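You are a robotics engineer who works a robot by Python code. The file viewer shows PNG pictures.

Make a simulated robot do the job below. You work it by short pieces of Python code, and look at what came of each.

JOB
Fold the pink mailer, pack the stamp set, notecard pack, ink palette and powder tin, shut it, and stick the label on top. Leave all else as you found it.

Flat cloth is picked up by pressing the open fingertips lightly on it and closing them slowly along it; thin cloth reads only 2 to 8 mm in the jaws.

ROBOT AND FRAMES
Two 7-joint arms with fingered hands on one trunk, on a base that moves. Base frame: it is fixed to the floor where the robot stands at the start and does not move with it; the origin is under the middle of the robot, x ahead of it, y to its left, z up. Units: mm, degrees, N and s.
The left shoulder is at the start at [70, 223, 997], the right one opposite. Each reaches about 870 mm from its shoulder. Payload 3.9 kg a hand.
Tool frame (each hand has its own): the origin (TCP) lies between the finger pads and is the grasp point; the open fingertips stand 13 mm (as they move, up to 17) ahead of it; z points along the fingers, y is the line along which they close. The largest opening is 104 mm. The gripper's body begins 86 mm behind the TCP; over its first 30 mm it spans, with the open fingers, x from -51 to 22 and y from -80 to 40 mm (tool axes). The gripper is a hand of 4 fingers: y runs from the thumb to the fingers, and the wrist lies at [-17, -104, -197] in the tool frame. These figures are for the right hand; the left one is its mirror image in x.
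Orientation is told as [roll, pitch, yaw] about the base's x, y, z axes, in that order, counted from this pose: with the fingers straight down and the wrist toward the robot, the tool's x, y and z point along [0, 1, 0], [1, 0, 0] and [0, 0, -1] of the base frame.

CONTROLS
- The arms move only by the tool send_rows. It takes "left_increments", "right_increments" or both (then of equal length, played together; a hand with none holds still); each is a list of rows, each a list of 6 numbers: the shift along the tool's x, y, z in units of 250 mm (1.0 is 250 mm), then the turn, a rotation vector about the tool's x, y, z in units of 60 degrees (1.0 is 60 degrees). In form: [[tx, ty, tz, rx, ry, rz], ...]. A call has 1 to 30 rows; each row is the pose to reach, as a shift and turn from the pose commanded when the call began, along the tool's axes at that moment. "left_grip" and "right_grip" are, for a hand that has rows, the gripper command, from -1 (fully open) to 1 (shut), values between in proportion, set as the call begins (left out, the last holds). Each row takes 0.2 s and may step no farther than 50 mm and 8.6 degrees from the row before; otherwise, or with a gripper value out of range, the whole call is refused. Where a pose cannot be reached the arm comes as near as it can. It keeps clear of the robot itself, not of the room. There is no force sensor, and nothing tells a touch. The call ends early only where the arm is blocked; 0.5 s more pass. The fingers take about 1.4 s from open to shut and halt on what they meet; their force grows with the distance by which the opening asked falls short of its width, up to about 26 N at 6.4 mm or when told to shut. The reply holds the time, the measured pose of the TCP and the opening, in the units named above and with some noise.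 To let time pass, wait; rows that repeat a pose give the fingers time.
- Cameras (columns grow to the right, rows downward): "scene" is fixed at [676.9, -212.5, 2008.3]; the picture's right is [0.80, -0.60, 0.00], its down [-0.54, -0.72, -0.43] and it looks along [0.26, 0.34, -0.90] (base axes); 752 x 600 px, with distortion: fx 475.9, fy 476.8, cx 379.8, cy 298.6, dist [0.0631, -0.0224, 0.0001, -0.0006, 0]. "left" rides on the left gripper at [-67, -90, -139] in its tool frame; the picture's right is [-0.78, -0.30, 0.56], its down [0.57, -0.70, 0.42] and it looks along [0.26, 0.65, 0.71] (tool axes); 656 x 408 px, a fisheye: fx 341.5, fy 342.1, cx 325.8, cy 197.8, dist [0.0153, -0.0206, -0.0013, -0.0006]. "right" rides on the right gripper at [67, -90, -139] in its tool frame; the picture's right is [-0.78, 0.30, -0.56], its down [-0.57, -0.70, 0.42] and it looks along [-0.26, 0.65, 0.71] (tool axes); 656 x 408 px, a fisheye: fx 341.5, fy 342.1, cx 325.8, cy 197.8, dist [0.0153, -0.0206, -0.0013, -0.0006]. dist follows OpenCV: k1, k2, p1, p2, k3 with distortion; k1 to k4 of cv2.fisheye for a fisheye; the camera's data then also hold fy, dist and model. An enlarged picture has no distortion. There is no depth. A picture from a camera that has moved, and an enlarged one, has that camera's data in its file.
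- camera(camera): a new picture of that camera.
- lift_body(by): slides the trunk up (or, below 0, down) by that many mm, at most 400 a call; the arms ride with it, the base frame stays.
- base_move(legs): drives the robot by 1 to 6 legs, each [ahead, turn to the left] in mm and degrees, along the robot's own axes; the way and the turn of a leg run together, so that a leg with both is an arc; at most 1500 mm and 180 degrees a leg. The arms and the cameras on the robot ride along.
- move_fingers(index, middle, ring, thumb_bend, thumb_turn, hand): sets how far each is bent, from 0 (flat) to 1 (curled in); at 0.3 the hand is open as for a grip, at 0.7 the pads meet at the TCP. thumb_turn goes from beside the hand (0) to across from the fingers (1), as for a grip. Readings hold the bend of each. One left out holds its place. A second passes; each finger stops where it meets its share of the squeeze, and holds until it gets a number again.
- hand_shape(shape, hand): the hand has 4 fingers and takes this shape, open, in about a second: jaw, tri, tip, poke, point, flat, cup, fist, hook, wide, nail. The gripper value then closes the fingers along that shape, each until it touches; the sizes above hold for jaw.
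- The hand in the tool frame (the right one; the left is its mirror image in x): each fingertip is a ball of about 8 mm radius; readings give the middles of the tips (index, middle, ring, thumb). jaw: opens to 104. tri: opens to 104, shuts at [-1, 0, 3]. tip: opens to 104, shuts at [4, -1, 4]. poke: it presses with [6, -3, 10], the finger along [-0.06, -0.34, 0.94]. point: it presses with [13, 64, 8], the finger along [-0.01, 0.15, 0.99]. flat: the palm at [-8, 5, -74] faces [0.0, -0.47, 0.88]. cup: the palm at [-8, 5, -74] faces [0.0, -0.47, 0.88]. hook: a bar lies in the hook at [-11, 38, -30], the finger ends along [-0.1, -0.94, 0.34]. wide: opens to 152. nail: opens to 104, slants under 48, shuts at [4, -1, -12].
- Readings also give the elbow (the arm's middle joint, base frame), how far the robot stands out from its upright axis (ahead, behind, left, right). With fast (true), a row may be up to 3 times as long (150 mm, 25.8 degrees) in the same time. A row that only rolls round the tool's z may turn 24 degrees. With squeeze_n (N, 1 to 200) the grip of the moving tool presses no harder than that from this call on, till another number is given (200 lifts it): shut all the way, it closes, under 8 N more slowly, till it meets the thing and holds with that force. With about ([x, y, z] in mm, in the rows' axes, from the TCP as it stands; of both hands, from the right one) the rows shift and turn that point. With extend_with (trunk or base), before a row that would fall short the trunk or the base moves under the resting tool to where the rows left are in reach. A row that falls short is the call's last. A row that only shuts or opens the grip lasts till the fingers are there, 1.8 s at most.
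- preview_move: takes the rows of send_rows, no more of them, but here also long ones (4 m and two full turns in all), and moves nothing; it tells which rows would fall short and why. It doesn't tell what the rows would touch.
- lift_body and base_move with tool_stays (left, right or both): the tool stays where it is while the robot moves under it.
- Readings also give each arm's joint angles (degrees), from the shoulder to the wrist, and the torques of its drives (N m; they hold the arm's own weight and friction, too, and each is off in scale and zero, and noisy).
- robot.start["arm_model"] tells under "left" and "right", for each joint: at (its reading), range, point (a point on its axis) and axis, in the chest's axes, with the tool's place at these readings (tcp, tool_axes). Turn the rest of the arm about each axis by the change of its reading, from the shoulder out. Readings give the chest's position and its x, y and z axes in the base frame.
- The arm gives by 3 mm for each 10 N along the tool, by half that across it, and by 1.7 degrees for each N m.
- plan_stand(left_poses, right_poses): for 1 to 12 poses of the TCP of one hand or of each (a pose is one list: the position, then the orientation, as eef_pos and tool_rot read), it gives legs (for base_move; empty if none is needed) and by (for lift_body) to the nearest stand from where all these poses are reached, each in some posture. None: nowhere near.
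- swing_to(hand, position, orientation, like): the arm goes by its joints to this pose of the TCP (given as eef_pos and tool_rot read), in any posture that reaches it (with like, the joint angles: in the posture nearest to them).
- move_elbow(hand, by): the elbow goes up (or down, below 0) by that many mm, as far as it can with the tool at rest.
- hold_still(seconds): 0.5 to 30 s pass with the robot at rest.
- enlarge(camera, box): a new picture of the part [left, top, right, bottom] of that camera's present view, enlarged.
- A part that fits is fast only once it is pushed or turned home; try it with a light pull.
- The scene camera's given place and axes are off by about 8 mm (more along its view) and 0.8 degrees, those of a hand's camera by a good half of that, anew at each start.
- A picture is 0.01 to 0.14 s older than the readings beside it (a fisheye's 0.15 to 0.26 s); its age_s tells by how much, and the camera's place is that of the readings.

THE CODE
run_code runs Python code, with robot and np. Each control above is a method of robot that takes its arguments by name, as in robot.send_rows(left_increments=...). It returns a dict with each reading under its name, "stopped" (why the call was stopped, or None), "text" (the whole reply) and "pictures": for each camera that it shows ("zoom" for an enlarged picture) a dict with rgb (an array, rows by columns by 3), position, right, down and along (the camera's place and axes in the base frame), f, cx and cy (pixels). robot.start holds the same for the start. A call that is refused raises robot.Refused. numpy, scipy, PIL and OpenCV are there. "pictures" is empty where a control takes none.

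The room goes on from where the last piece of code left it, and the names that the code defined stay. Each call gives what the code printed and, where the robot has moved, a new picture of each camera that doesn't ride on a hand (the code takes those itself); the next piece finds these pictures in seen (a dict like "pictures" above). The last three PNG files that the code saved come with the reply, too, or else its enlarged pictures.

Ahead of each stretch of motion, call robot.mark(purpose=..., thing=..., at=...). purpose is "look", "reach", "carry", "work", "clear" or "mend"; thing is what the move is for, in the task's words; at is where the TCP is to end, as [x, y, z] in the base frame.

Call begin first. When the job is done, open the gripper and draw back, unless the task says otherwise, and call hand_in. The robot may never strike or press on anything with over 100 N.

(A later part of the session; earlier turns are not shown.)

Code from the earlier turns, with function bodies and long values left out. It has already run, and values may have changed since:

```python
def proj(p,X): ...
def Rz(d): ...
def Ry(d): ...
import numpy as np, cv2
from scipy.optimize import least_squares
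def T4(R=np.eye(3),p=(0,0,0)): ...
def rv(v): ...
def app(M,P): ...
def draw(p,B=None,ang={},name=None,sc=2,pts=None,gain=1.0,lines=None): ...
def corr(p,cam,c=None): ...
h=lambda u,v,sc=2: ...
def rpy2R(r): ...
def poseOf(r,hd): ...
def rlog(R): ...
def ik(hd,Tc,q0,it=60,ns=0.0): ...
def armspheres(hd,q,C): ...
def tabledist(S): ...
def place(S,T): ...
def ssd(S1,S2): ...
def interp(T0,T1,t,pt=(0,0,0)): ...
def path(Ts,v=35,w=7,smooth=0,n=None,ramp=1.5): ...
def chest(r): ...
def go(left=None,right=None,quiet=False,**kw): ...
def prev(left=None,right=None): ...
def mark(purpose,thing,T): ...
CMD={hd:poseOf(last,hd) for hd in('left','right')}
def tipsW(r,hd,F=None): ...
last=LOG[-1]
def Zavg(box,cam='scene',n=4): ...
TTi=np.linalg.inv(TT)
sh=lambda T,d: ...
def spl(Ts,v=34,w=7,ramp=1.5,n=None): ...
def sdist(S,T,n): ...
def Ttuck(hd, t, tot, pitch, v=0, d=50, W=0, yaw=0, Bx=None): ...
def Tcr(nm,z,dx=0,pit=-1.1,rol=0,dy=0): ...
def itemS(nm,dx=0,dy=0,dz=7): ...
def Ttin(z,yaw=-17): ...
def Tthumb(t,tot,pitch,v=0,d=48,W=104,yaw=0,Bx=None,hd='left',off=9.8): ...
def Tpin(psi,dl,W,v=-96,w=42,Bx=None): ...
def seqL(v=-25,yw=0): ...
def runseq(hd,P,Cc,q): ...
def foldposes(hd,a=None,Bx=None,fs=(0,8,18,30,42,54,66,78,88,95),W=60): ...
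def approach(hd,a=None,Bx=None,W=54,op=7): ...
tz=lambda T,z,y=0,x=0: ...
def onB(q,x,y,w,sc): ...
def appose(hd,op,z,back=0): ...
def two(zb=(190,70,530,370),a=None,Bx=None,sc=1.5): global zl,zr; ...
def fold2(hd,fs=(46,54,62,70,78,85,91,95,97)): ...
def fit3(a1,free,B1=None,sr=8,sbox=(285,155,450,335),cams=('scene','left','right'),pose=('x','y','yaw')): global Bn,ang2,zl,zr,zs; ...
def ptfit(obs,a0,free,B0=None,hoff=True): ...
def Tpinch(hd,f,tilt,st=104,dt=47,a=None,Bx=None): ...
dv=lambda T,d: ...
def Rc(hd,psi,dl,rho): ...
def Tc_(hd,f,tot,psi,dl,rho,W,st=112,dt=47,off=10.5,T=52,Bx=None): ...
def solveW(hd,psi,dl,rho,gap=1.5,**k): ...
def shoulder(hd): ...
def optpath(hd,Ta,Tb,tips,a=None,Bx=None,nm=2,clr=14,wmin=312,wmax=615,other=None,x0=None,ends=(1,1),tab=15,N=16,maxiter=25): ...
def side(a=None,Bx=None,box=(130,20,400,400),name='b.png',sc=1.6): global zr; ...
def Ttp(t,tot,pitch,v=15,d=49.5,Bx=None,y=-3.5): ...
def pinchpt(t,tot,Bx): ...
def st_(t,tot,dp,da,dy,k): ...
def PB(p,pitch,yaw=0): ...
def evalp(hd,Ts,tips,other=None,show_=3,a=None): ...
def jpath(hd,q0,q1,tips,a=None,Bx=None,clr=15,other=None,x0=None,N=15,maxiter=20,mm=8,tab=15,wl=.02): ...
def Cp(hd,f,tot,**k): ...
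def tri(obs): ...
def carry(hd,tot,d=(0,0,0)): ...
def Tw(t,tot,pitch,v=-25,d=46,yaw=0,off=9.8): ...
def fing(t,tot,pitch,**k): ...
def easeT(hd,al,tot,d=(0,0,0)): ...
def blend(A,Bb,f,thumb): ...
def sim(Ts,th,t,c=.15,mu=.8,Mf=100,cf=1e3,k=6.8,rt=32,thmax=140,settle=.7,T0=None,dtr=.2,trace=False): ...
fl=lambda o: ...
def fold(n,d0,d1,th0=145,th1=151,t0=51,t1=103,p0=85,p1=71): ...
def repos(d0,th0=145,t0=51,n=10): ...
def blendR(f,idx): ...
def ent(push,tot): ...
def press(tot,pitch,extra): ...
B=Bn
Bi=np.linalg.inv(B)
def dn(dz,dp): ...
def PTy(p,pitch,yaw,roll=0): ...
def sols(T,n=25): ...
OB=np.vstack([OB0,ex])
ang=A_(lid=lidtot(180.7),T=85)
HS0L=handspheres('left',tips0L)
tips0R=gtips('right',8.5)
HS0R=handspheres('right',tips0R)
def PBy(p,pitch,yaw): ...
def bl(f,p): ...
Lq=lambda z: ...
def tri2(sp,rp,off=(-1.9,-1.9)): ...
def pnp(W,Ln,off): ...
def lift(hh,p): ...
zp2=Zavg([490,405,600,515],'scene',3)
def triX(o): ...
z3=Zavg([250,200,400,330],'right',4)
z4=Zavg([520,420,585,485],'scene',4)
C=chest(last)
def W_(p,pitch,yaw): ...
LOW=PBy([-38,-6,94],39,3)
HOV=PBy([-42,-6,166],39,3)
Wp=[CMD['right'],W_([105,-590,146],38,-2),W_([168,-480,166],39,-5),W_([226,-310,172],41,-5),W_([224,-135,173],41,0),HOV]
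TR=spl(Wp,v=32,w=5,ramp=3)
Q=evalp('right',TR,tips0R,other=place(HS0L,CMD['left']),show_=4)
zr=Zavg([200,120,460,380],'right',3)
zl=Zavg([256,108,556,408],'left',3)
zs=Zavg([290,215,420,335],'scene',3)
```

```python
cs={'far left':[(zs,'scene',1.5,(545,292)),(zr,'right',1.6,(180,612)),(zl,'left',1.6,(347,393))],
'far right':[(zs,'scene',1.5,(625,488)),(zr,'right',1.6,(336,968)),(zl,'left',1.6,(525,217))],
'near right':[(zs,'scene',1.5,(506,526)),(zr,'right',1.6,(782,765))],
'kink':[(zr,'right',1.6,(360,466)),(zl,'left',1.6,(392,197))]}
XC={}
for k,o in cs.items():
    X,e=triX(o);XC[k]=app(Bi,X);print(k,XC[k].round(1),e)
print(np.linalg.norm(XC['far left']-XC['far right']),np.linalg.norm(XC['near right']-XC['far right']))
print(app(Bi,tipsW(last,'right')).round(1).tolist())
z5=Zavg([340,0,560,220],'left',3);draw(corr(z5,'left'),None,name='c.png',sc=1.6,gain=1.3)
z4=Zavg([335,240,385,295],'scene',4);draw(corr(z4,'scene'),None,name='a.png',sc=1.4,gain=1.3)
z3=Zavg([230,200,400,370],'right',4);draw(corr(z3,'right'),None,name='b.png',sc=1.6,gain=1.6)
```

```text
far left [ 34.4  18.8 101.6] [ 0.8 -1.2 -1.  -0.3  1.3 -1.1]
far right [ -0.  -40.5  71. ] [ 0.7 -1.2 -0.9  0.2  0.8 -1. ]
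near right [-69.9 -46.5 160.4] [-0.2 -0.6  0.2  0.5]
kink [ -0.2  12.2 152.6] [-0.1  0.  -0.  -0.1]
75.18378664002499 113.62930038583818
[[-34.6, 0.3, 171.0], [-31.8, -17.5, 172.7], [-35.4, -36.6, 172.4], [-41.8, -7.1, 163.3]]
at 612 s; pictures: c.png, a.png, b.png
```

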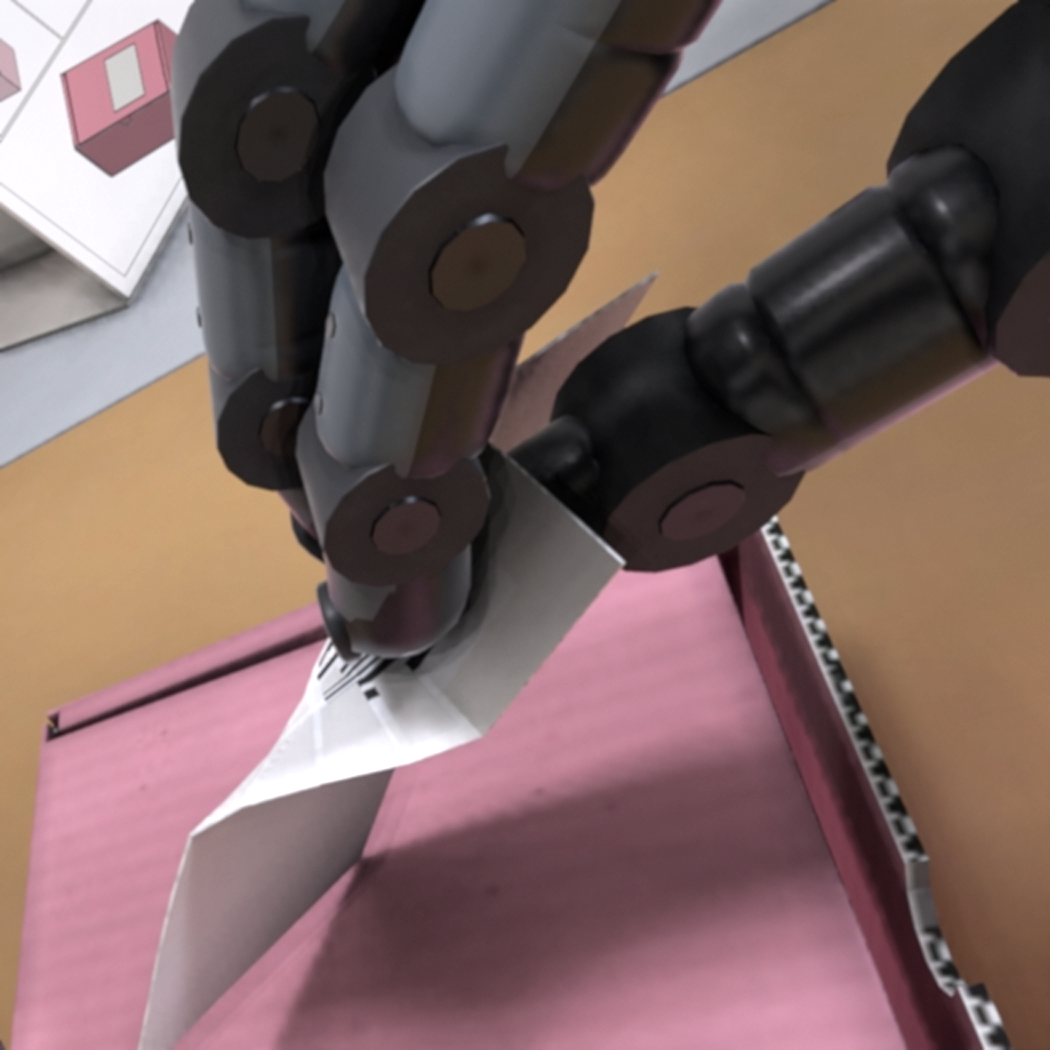

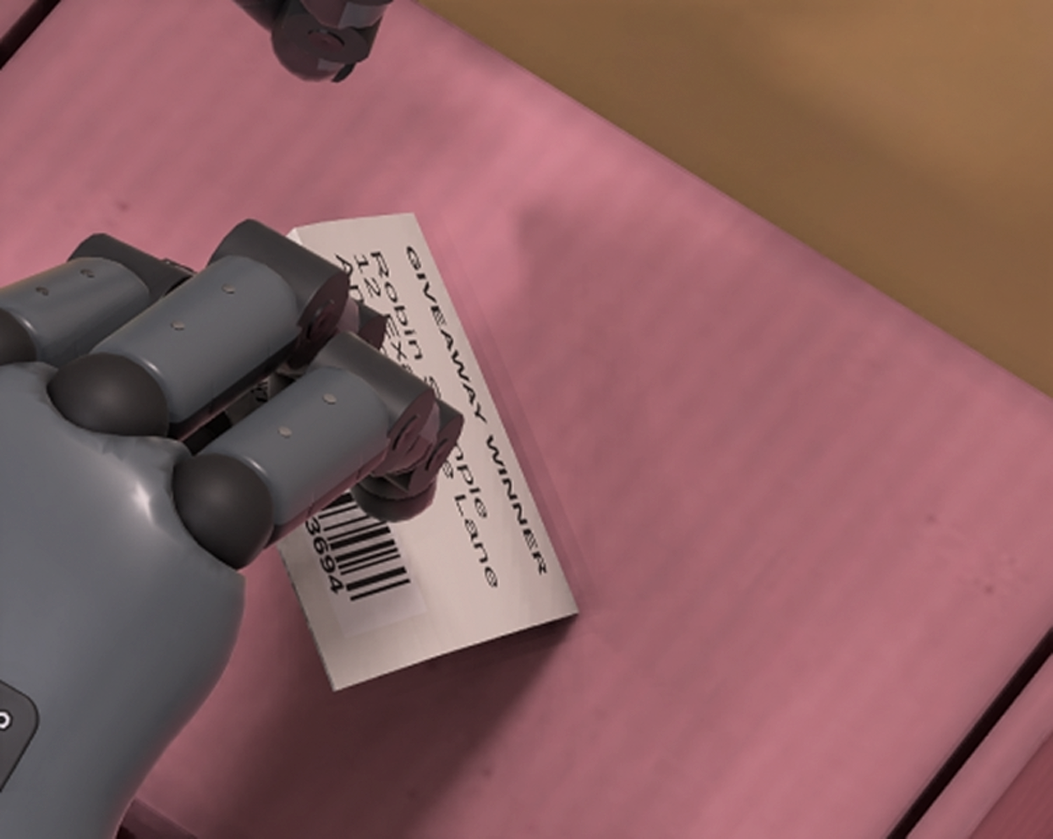

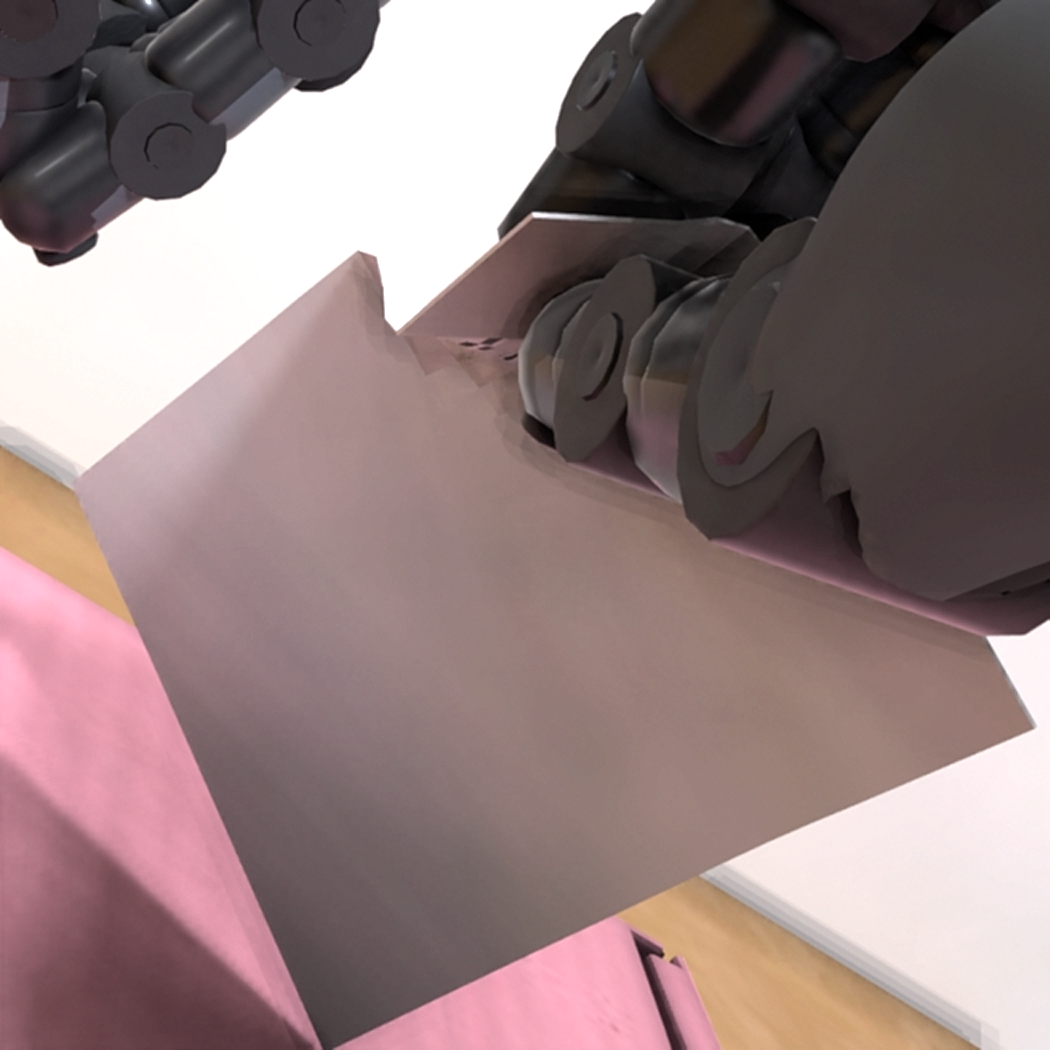

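```python
def PBr(p,pitch,yaw,roll=0): return B@T4(Rz(yaw)@Ry(-(90-pitch))@rpy2R([0,0,0])@Rz(roll),p)
Tm=poseOf(last,'right');CT={k:app(np.linalg.inv(CMD['right'])@B,X) for k,X in XC.items()}
P1=PBr([-36,-8,170],31,3,-9)
print({k:app(Bi@P1,x).round().tolist() for k,x in CT.items()})
TR=path([CMD['right'],P1],v=6,w=3,ramp=1.5)
evalp('right',TR,tips0R,other=place(HS0L,CMD['left']))
r1=dict(last)
mark('carry','label',TR[-1])
r=go(right=TR)
def lablook(rb=(200,120,460,380),lb=(300,30,600,330),sb=(305,220,405,310)):
    global zr,zl,zs
    zr=Zavg(list(rb),'right',3);draw(corr(zr,'right'),None,name='b.png',sc=1.6,gain=1.4)
    TG=[app(B,np.array([[59,18,73.5],[59,-58,73.5],[-55,-58,73.5],[-55,18,73.5]]))]
    zl=Zavg(list(lb),'left',3);draw(corr(zl,'left'),None,name='c.png',sc=1.6,gain=1.3,lines=TG)
    zs=Zavg(list(sb),'scene',3);draw(corr(zs,'scene'),None,name='a.png',sc=1.5,gain=1.3,lines=TG)
lablook()
```

```text
{'far left': [47.0, 17.0, 114.0], 'far right': [22.0, -49.0, 87.0], 'near right': [-59.0, -51.0, 166.0], 'kink': [6.0, 13.0, 160.0]}
right 6 [[2, 14, -58, 110, -73, -58, 78], [5, 18, -59, 109, -77, -55, 80]] [  6.  20. -59. 109. -79. -54.  82.] E 0.0 dq 1.0
right box 79 ('lid', 0, 3) table 88 clutter 100 other 58 jm 34
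t 613.8 stopped None chest [495.8, 106.1, 1205.8]
right table [204.1  14.2 170.8] [-14.3 -57.9  20.2] err(table) [-0.4 -0.4 -0.9] rot [-0.   0.1  0.2] w 2.2
   q [5.4, 19.7, -58.6, 108.7, -79.3, -53.6, 81.3] tau [9.1, -3.16, 3.4, 6.0, -0.84, -0.11, -0.03] 
   tips [[6.9, 7.8, 2.5], [-11.0, 10.3, 2.9], [-29.9, 7.2, -0.4], [-0.1, -2.9, 1.5]] [0.7, 0.69, 0.71, 0.71, 1.0]
at 614 s; pictures: scene, b.png, c.png, a.png
```

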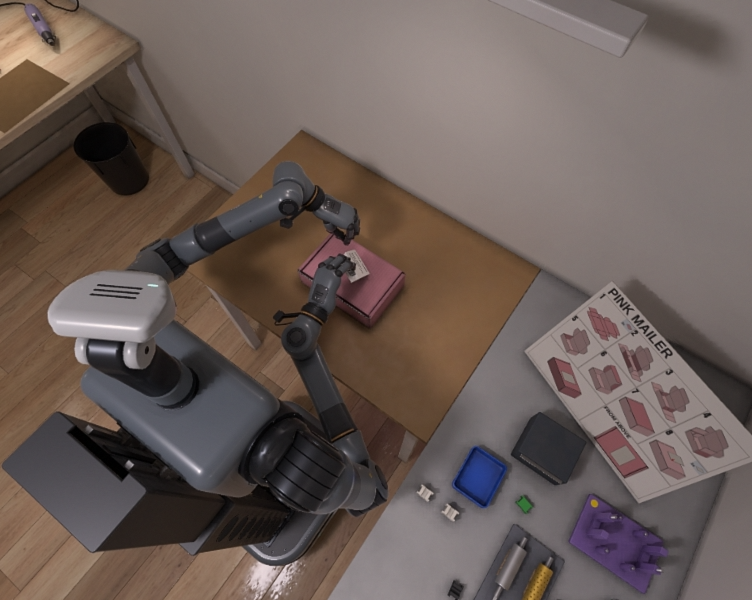

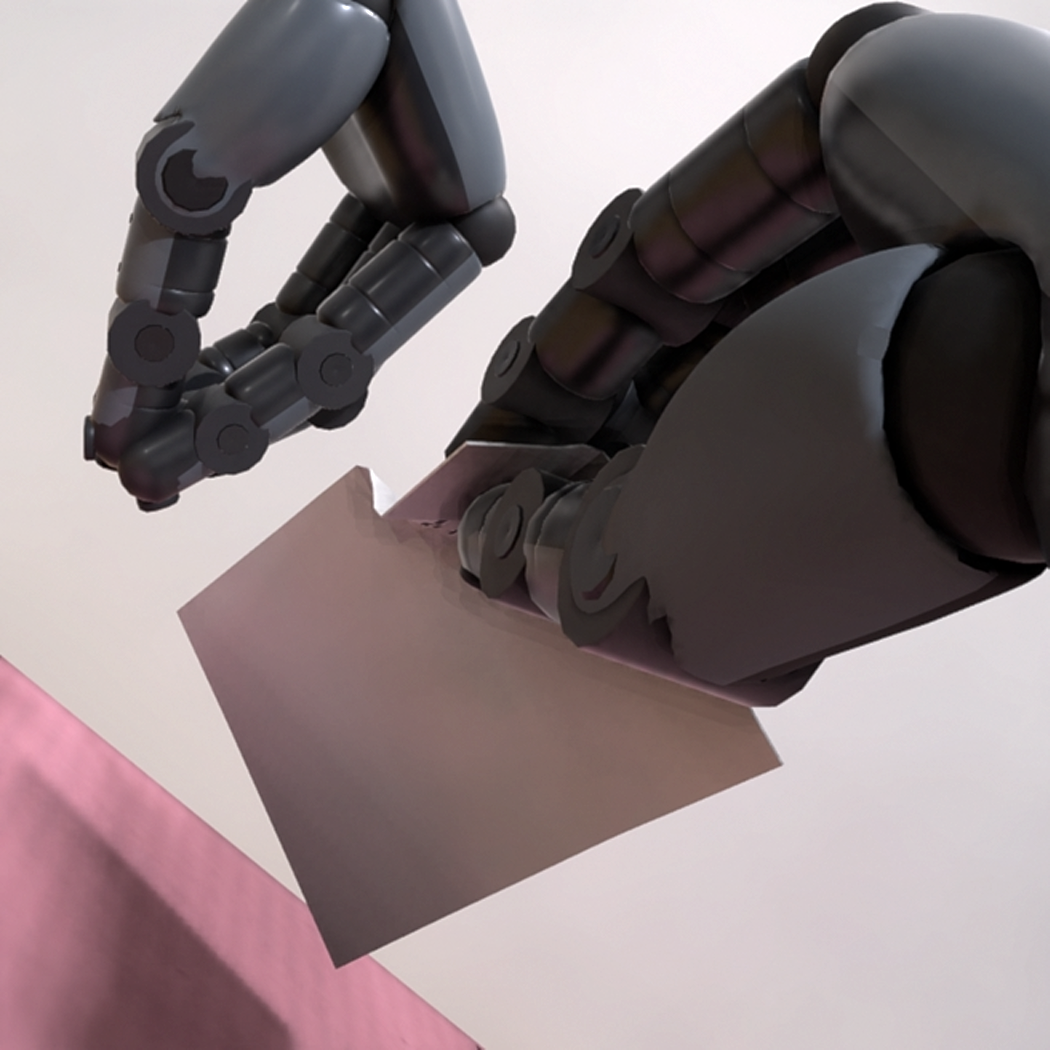

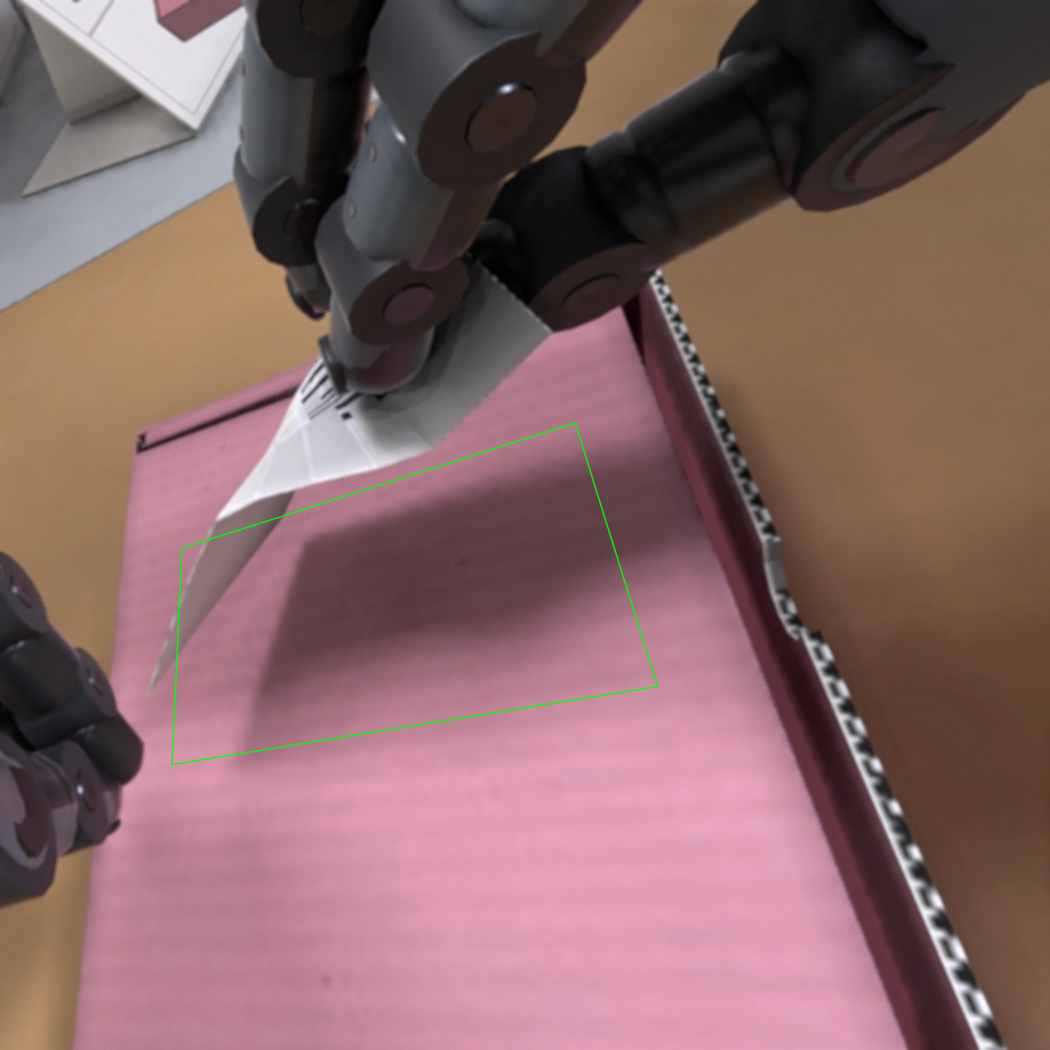

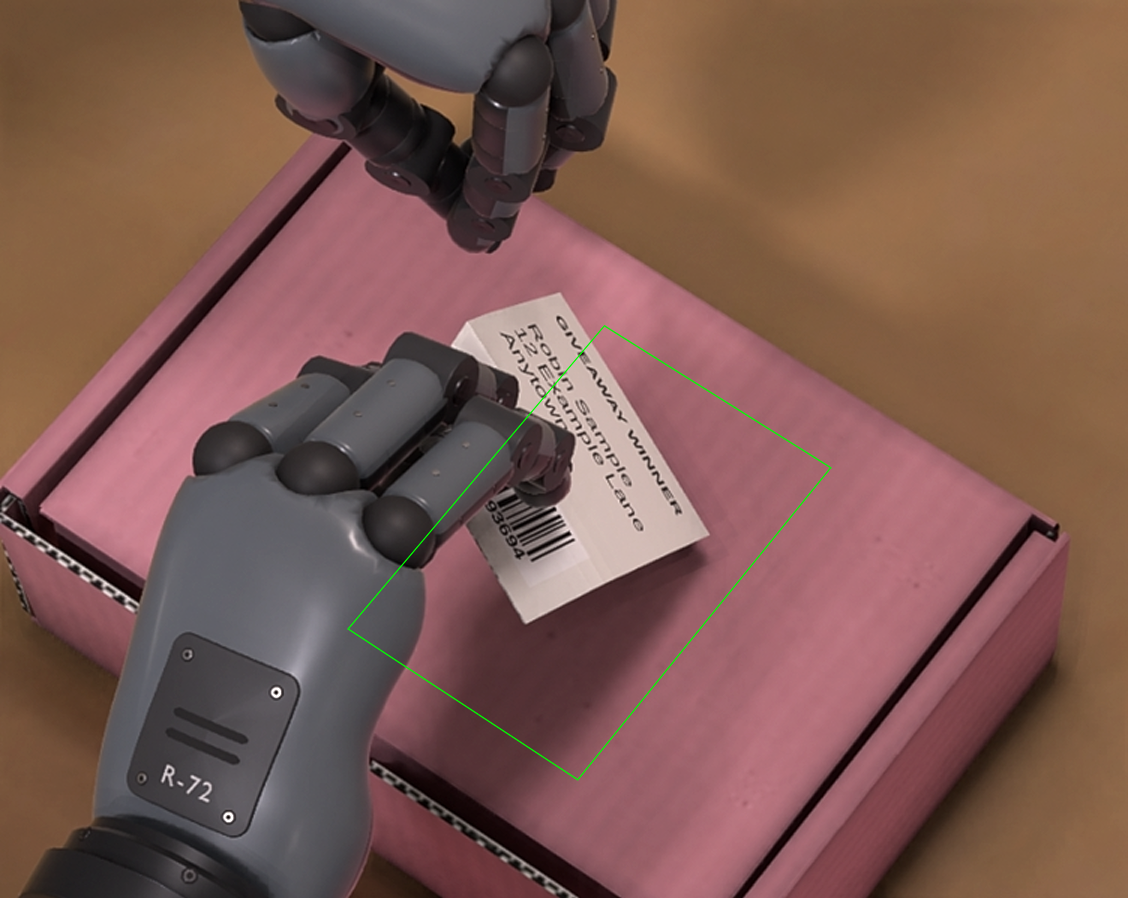

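```python
cs={'far left':[(zs,'scene',1.5,(560,293)),(zr,'right',1.6,(178,612)),(zl,'left',1.6,(148,695))],
'far right':[(zs,'scene',1.5,(709,535)),(zr,'right',1.6,(336,968))],
'near right':[(zs,'scene',1.5,(527,623)),(zr,'right',1.6,(782,765))],
'kink':[(zs,'scene',1.5,(468,321)),(zr,'right',1.6,(360,466)),(zl,'left',1.6,(217,520))],
'valley':[(zr,'right',1.6,(382,516)),(zl,'left',1.6,(432,452))],
'near left':[(zr,'right',1.6,(468,443)),(zl,'left',1.6,(552,333))]}
Tm=poseOf(last,'right');CT={}
for k,o in cs.items():
    X,e=triX(o);XC[k]=app(Bi,X);CT[k]=app(np.linalg.inv(CMD['right']),X);print(k,XC[k].round(1),'tool',CT[k].round(1),e)
el=CT['far right']-CT['near right'];ew=CT['far left']-CT['far right'];print(np.linalg.norm(el),np.linalg.norm(ew),el@ew/114/76)
el/=np.linalg.norm(el);ew-=el*(el@ew);ew/=np.linalg.norm(ew);en=np.cross(el,ew)
LT=T4(np.array([el,ew,en]).T,CT['far right'])
print({k:app(np.linalg.inv(LT),x).round().tolist() for k,x in CT.items()},app(np.linalg.inv(LT),np.array(last['right_fingertips'])).round().tolist())
for tau in (46,40,34):
    T=B@T4(Ry(tau),[59,-58,74])@np.linalg.inv(LT);M=Bi@T
    q,e=ik('right',np.linalg.inv(C)@T,np.array(last['right_joint angles']),ns=1);S=np.vstack([place(HS0R,T),armspheres('right',q,C)[3:]])
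    print(tau,M[:3,3].round(),'z',M[:3,2].round(2),'y',M[:3,1].round(2),q.round(),round(e,2),'table',round(tabledist(S).min()),'left',round(ssd(S,place(HS0L,CMD['left']))),{k:app(M,x).round().tolist() for k,x in CT.items()})
```

```text
far left [ 43.6  18.6 112.4] tool [23.4 -4.2 99. ] [ 0.3 -0.6 -1.3 -0.3  0.4 -1.5]
far right [ 18.5 -46.9  86.3] tool [-34.2 -50.8  88.1] [-0.4 -0.8  0.3  0.6]
near right [-58.9 -50.3 163.2] tool [-37.6 -25.  -18. ] [-0.4 -0.8  0.3  0.7]
kink [  2.4  14.3 157.8] tool [18.5 13.  40.1] [ 0.1 -0.  -0.7 -0.1 -0.  -0.6]
valley [-33.8  11.  153.4] tool [20.6 -9.5 11.3] [-0.5 -0.  -0.1 -0.4]
near left [-54.   11.3 168.5] tool [ 21.5  -6.8 -13.8] [ 0.2 -0.   0.   0.1]
109.23573005970042 74.89248512073584 0.017768508231981953
{'far left': [1.0, 75.0, -0.0], 'far right': [-0.0, -0.0, 0.0], 'near right': [-109.0, 0.0, -0.0], 'kink': [-60.0, 74.0, 4.0], 'valley': [-83.0, 58.0, -20.0], 'near left': [-108.0, 57.0, -23.0]} [[-96.0, 57.0, -0.0], [-96.0, 45.0, 13.0], [-99.0, 28.0, 22.0], [-94.0, 45.0, -4.0]]
46 [ -9. -11. 142.] z [ 0.8  0.1 -0.6] y [0.4 0.6 0.7] [ 14.  34. -58. 111. -61. -34.  63.] 0.0 table 90 left 33 {'far left': [60.0, 17.0, 73.0], 'far right': [59.0, -58.0, 74.0], 'near right': [-17.0, -58.0, 153.0], 'kink': [20.0, 16.0, 120.0], 'valley': [-13.0, 0.0, 120.0], 'near left': [-33.0, -1.0, 135.0]}
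40 [-16. -11. 135.] z [ 0.9  0.1 -0.5] y [0.3 0.6 0.7] [ 14.  35. -59. 107. -77. -34.  76.] 0.0 table 65 left 42 {'far left': [60.0, 17.0, 73.0], 'far right': [59.0, -58.0, 74.0], 'near right': [-25.0, -58.0, 144.0], 'kink': [16.0, 16.0, 116.0], 'valley': [-17.0, 0.0, 112.0], 'near left': [-38.0, -1.0, 125.0]}
34 [-22. -11. 126.] z [ 0.9  0.1 -0.4] y [0.2 0.6 0.8] [ 15.  36. -61. 103. -90. -38.  88.] 0.0 table 43 left 51 {'far left': [60.0, 17.0, 73.0], 'far right': [59.0, -58.0, 74.0], 'near right': [-32.0, -58.0, 135.0], 'kink': [12.0, 16.0, 111.0], 'valley': [-21.0, 0.0, 104.0], 'near left': [-43.0, -1.0, 115.0]}
at 614 s; pictures: none, as the robot has not moved
```

```python
LT=LT@T4(np.eye(3),[1.5,0,0])
def land(tau,u=59,v=-58,w=74,yaw=0): return B@T4(Rz(yaw)@Ry(tau),[u,v,w])@np.linalg.inv(LT)
P2=land(41,w=79)
TR=path([CMD['right'],P2],v=10,w=5,ramp=2)
print([[app(Bi@T,CT[k]).round().tolist() for k in ('far left','far right')] for T in TR])
evalp('right',TR,tips0R,other=place(HS0L,CMD['left']))
mark('carry','label',TR[-1])
r=go(right=TR)
lablook(lb=(300,60,600,360))
```

```text
[[[44.0, 19.0, 111.0], [20.0, -48.0, 86.0]], [[46.0, 19.0, 107.0], [25.0, -50.0, 85.0]], [[49.0, 18.0, 101.0], [32.0, -52.0, 84.0]], [[51.0, 18.0, 96.0], [38.0, -54.0, 83.0]], [[54.0, 18.0, 90.0], [45.0, -56.0, 82.0]], [[56.0, 17.0, 85.0], [51.0, -57.0, 81.0]], [[58.0, 17.0, 80.0], [56.0, -58.0, 80.0]], [[59.0, 17.0, 79.0], [58.0, -58.0, 80.0]]]
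right 8 [[6, 21, -59, 109, -79, -53, 81], [9, 28, -58, 109, -76, -44, 77], [13, 34, -59, 109, -73, -35, 73]] [ 14.  35. -59. 109. -73. -34.  73.] E 0.0 dq 3.0
right box 55 ('lid', 7, 3) table 75 clutter 83 other 41 jm 35
t 615.6 stopped None chest [495.9, 106.0, 1205.8]
right table [223.3  11.4 144.9] [-46.3 -45.7  64.3] err(table) [-1.1 -0.2  1.4] rot [-0.1 -0.2 -0. ] w 2.2
   q [13.0, 34.6, -58.1, 109.5, -72.4, -33.9, 71.3] tau [11.17, 1.13, 6.78, 5.7, -0.3, -0.16, 0.0] 
   tips [[6.9, 7.8, 2.5], [-11.0, 10.3, 2.9], [-29.9, 7.2, -0.4], [-0.1, -2.9, 1.5]] [0.7, 0.69, 0.71, 0.71, 1.0]
at 616 s; pictures: scene, b.png, c.png, a.png
```

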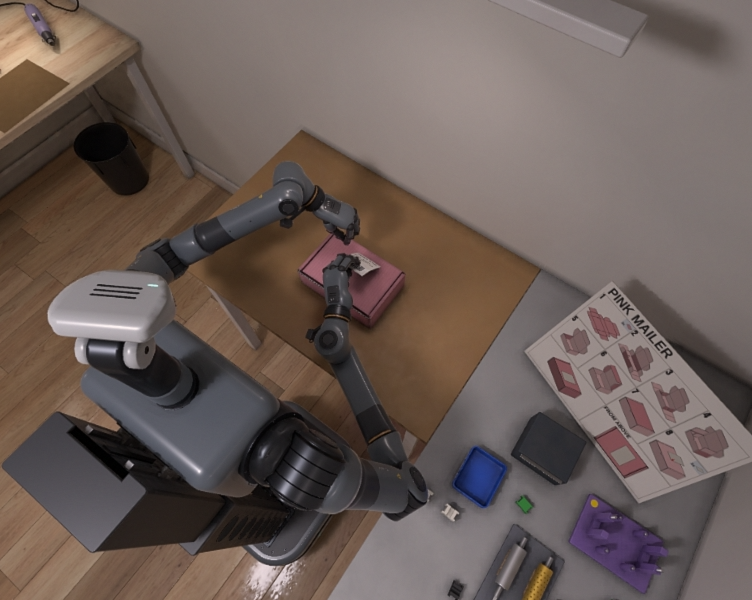

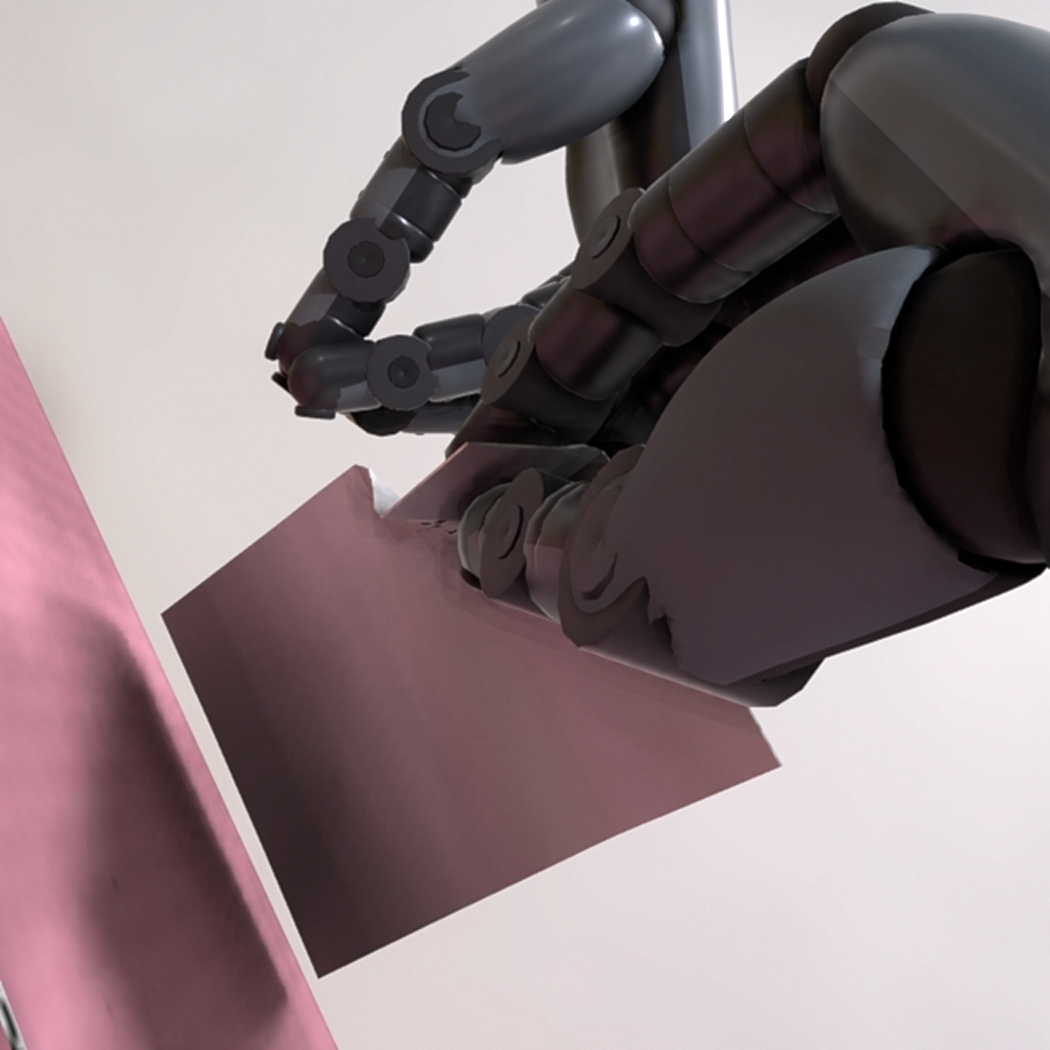

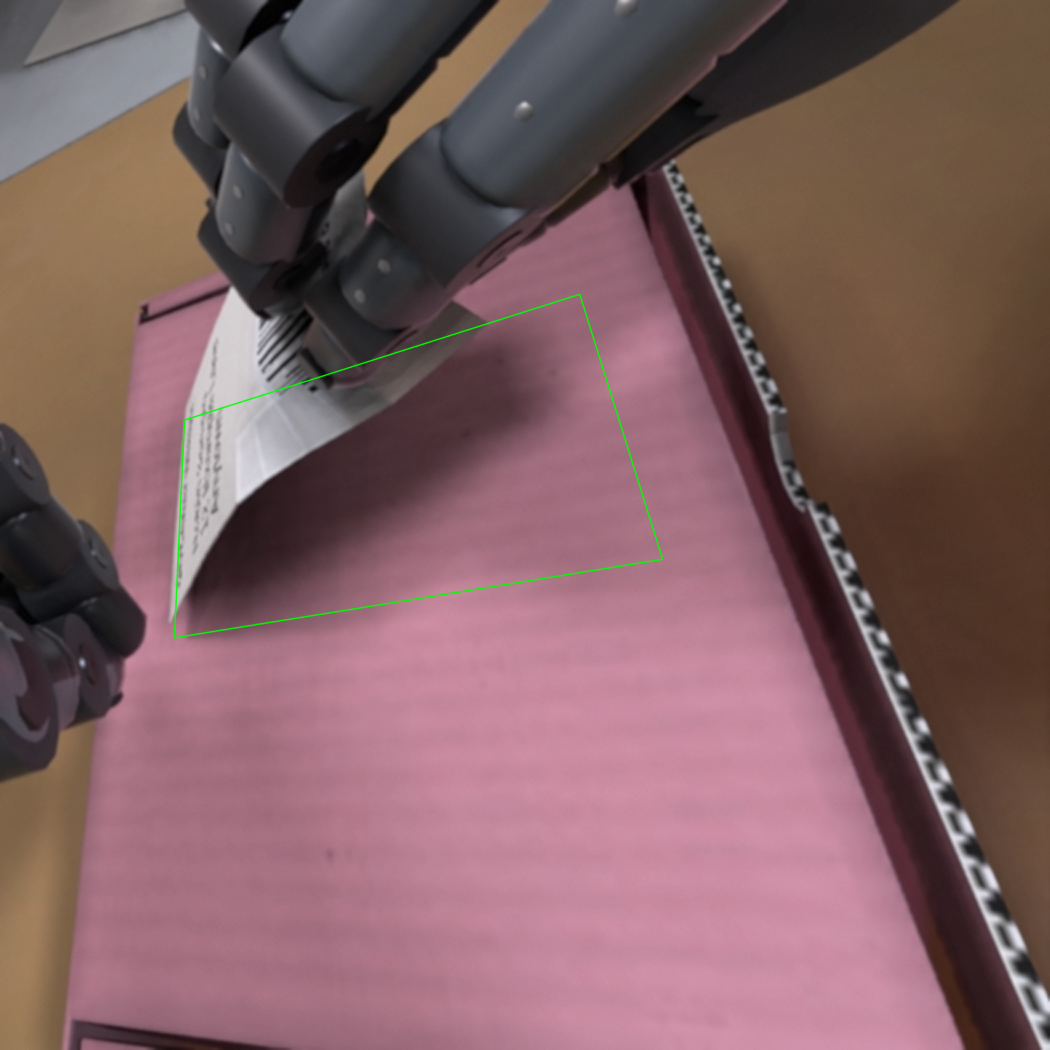

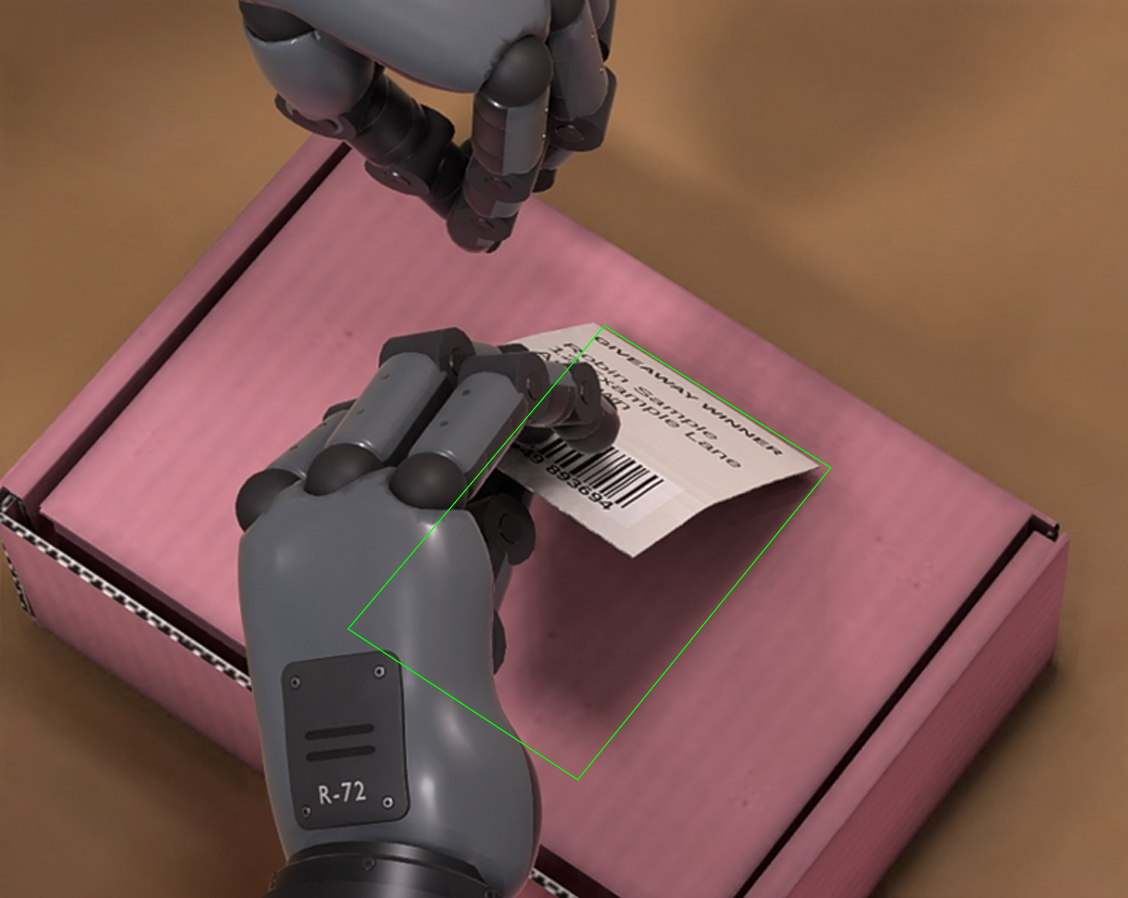

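```python
tipsA=np.array(last['right_fingertips']);thb=tipsA[3]
M=Bi@CMD['right'];p0=app(M,thb);R0=M[:3,:3];print(p0)
R1=(Bi@PBr([0,0,0],36,2,-9))[:3,:3]
def arcT(f):
    wz=p0[2]-5+(85.5-(p0[2]-5))*f
    L0=np.hypot(57.5-p0[0],p0[2]-5-73);L=L0+(98.5-L0)*f
    u=57.5+1.5*f-np.sqrt(L*L-(wz-73)**2);v=p0[1]+(-5.5-p0[1])*f
    R=rv(rlog(R1@R0.T)*f)@R0;return B@T4(R,np.array([u,v,wz])-R@thb)
TR=[sh(CMD['right'],[0,0,-2.5])]+[arcT(f) for f in (0,.08,.2,.34,.48,.62,.76,.88,.96,1)]
print([app(Bi@T,thb).round().tolist() for T in TR])
Q=evalp('right',TR,tipsA,other=place(HS0L,CMD['left']))
print([round(ssd(armspheres('right',q,C),OB)) for q in Q])
prev(right=TR)
```

```text
[-15.7 -12.8 139.1]
[[-16.0, -13.0, 137.0], [-16.0, -13.0, 134.0], [-19.0, -12.0, 130.0], [-23.0, -11.0, 124.0], [-27.0, -10.0, 118.0], [-31.0, -9.0, 111.0], [-34.0, -8.0, 104.0], [-36.0, -7.0, 97.0], [-38.0, -6.0, 91.0], [-38.0, -6.0, 87.0], [-39.0, -5.0, 85.0]]
right 11 [[13, 34, -58, 108, -74, -34, 73], [10, 31, -59, 107, -77, -38, 77], [6, 25, -59, 103, -81, -46, 84], [4, 19, -60, 99, -83, -52, 90]] [  4.  18. -60.  98. -83. -53.  91.] E 0.0 dq 3.0
right box 6 ('lid', 10, 3) table 27 clutter 83 other 40 jm 36
[85, 85, 84, 83, 84, 87, 91, 96, 101, 105, 107]
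every row is in reach
at 616 s; pictures: scene
```

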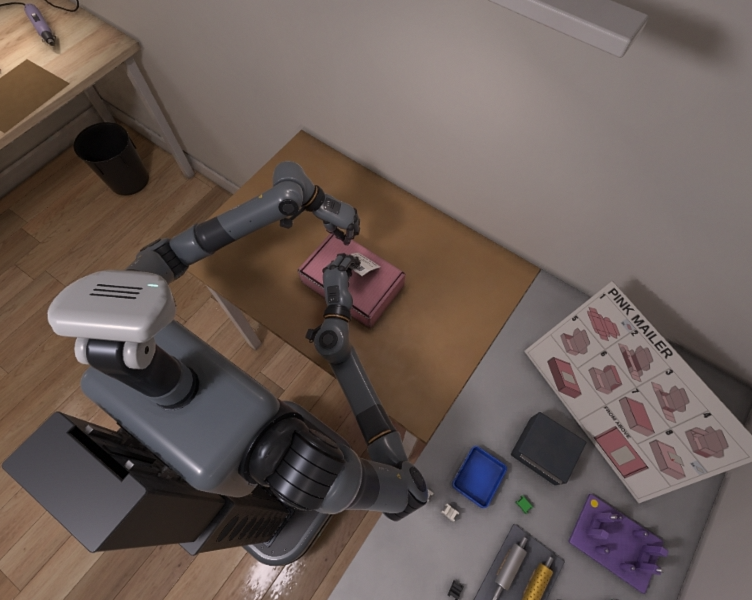

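```python
TR=[sh(CMD['right'],[0,0,-2.5])]+[arcT(f) for f in (0,.08,.2,.34,.48,.58,.62)]
mark('carry','label',TR[-1])
r=go(right=TR)
lablook(lb=(300,60,600,360))
```

```text
t 617.6 stopped None chest [495.8, 106.0, 1206.0]
right table [205.8  16.1 109.5] [-26.6 -52.4  36.8] err(table) [-1.   0.8  0.7] rot [-0. -0.  0.] w 2.2
   q [6.5, 24.7, -59.8, 103.3, -80.5, -46.7, 83.5] tau [8.57, -2.74, 4.82, 6.61, -0.48, -0.18, 0.01] 
   tips [[6.9, 7.8, 2.5], [-11.0, 10.3, 2.9], [-29.9, 7.2, -0.4], [-0.1, -2.9, 1.5]] [0.7, 0.69, 0.71, 0.71, 1.0]
at 618 s; pictures: scene, b.png, c.png, a.png
```

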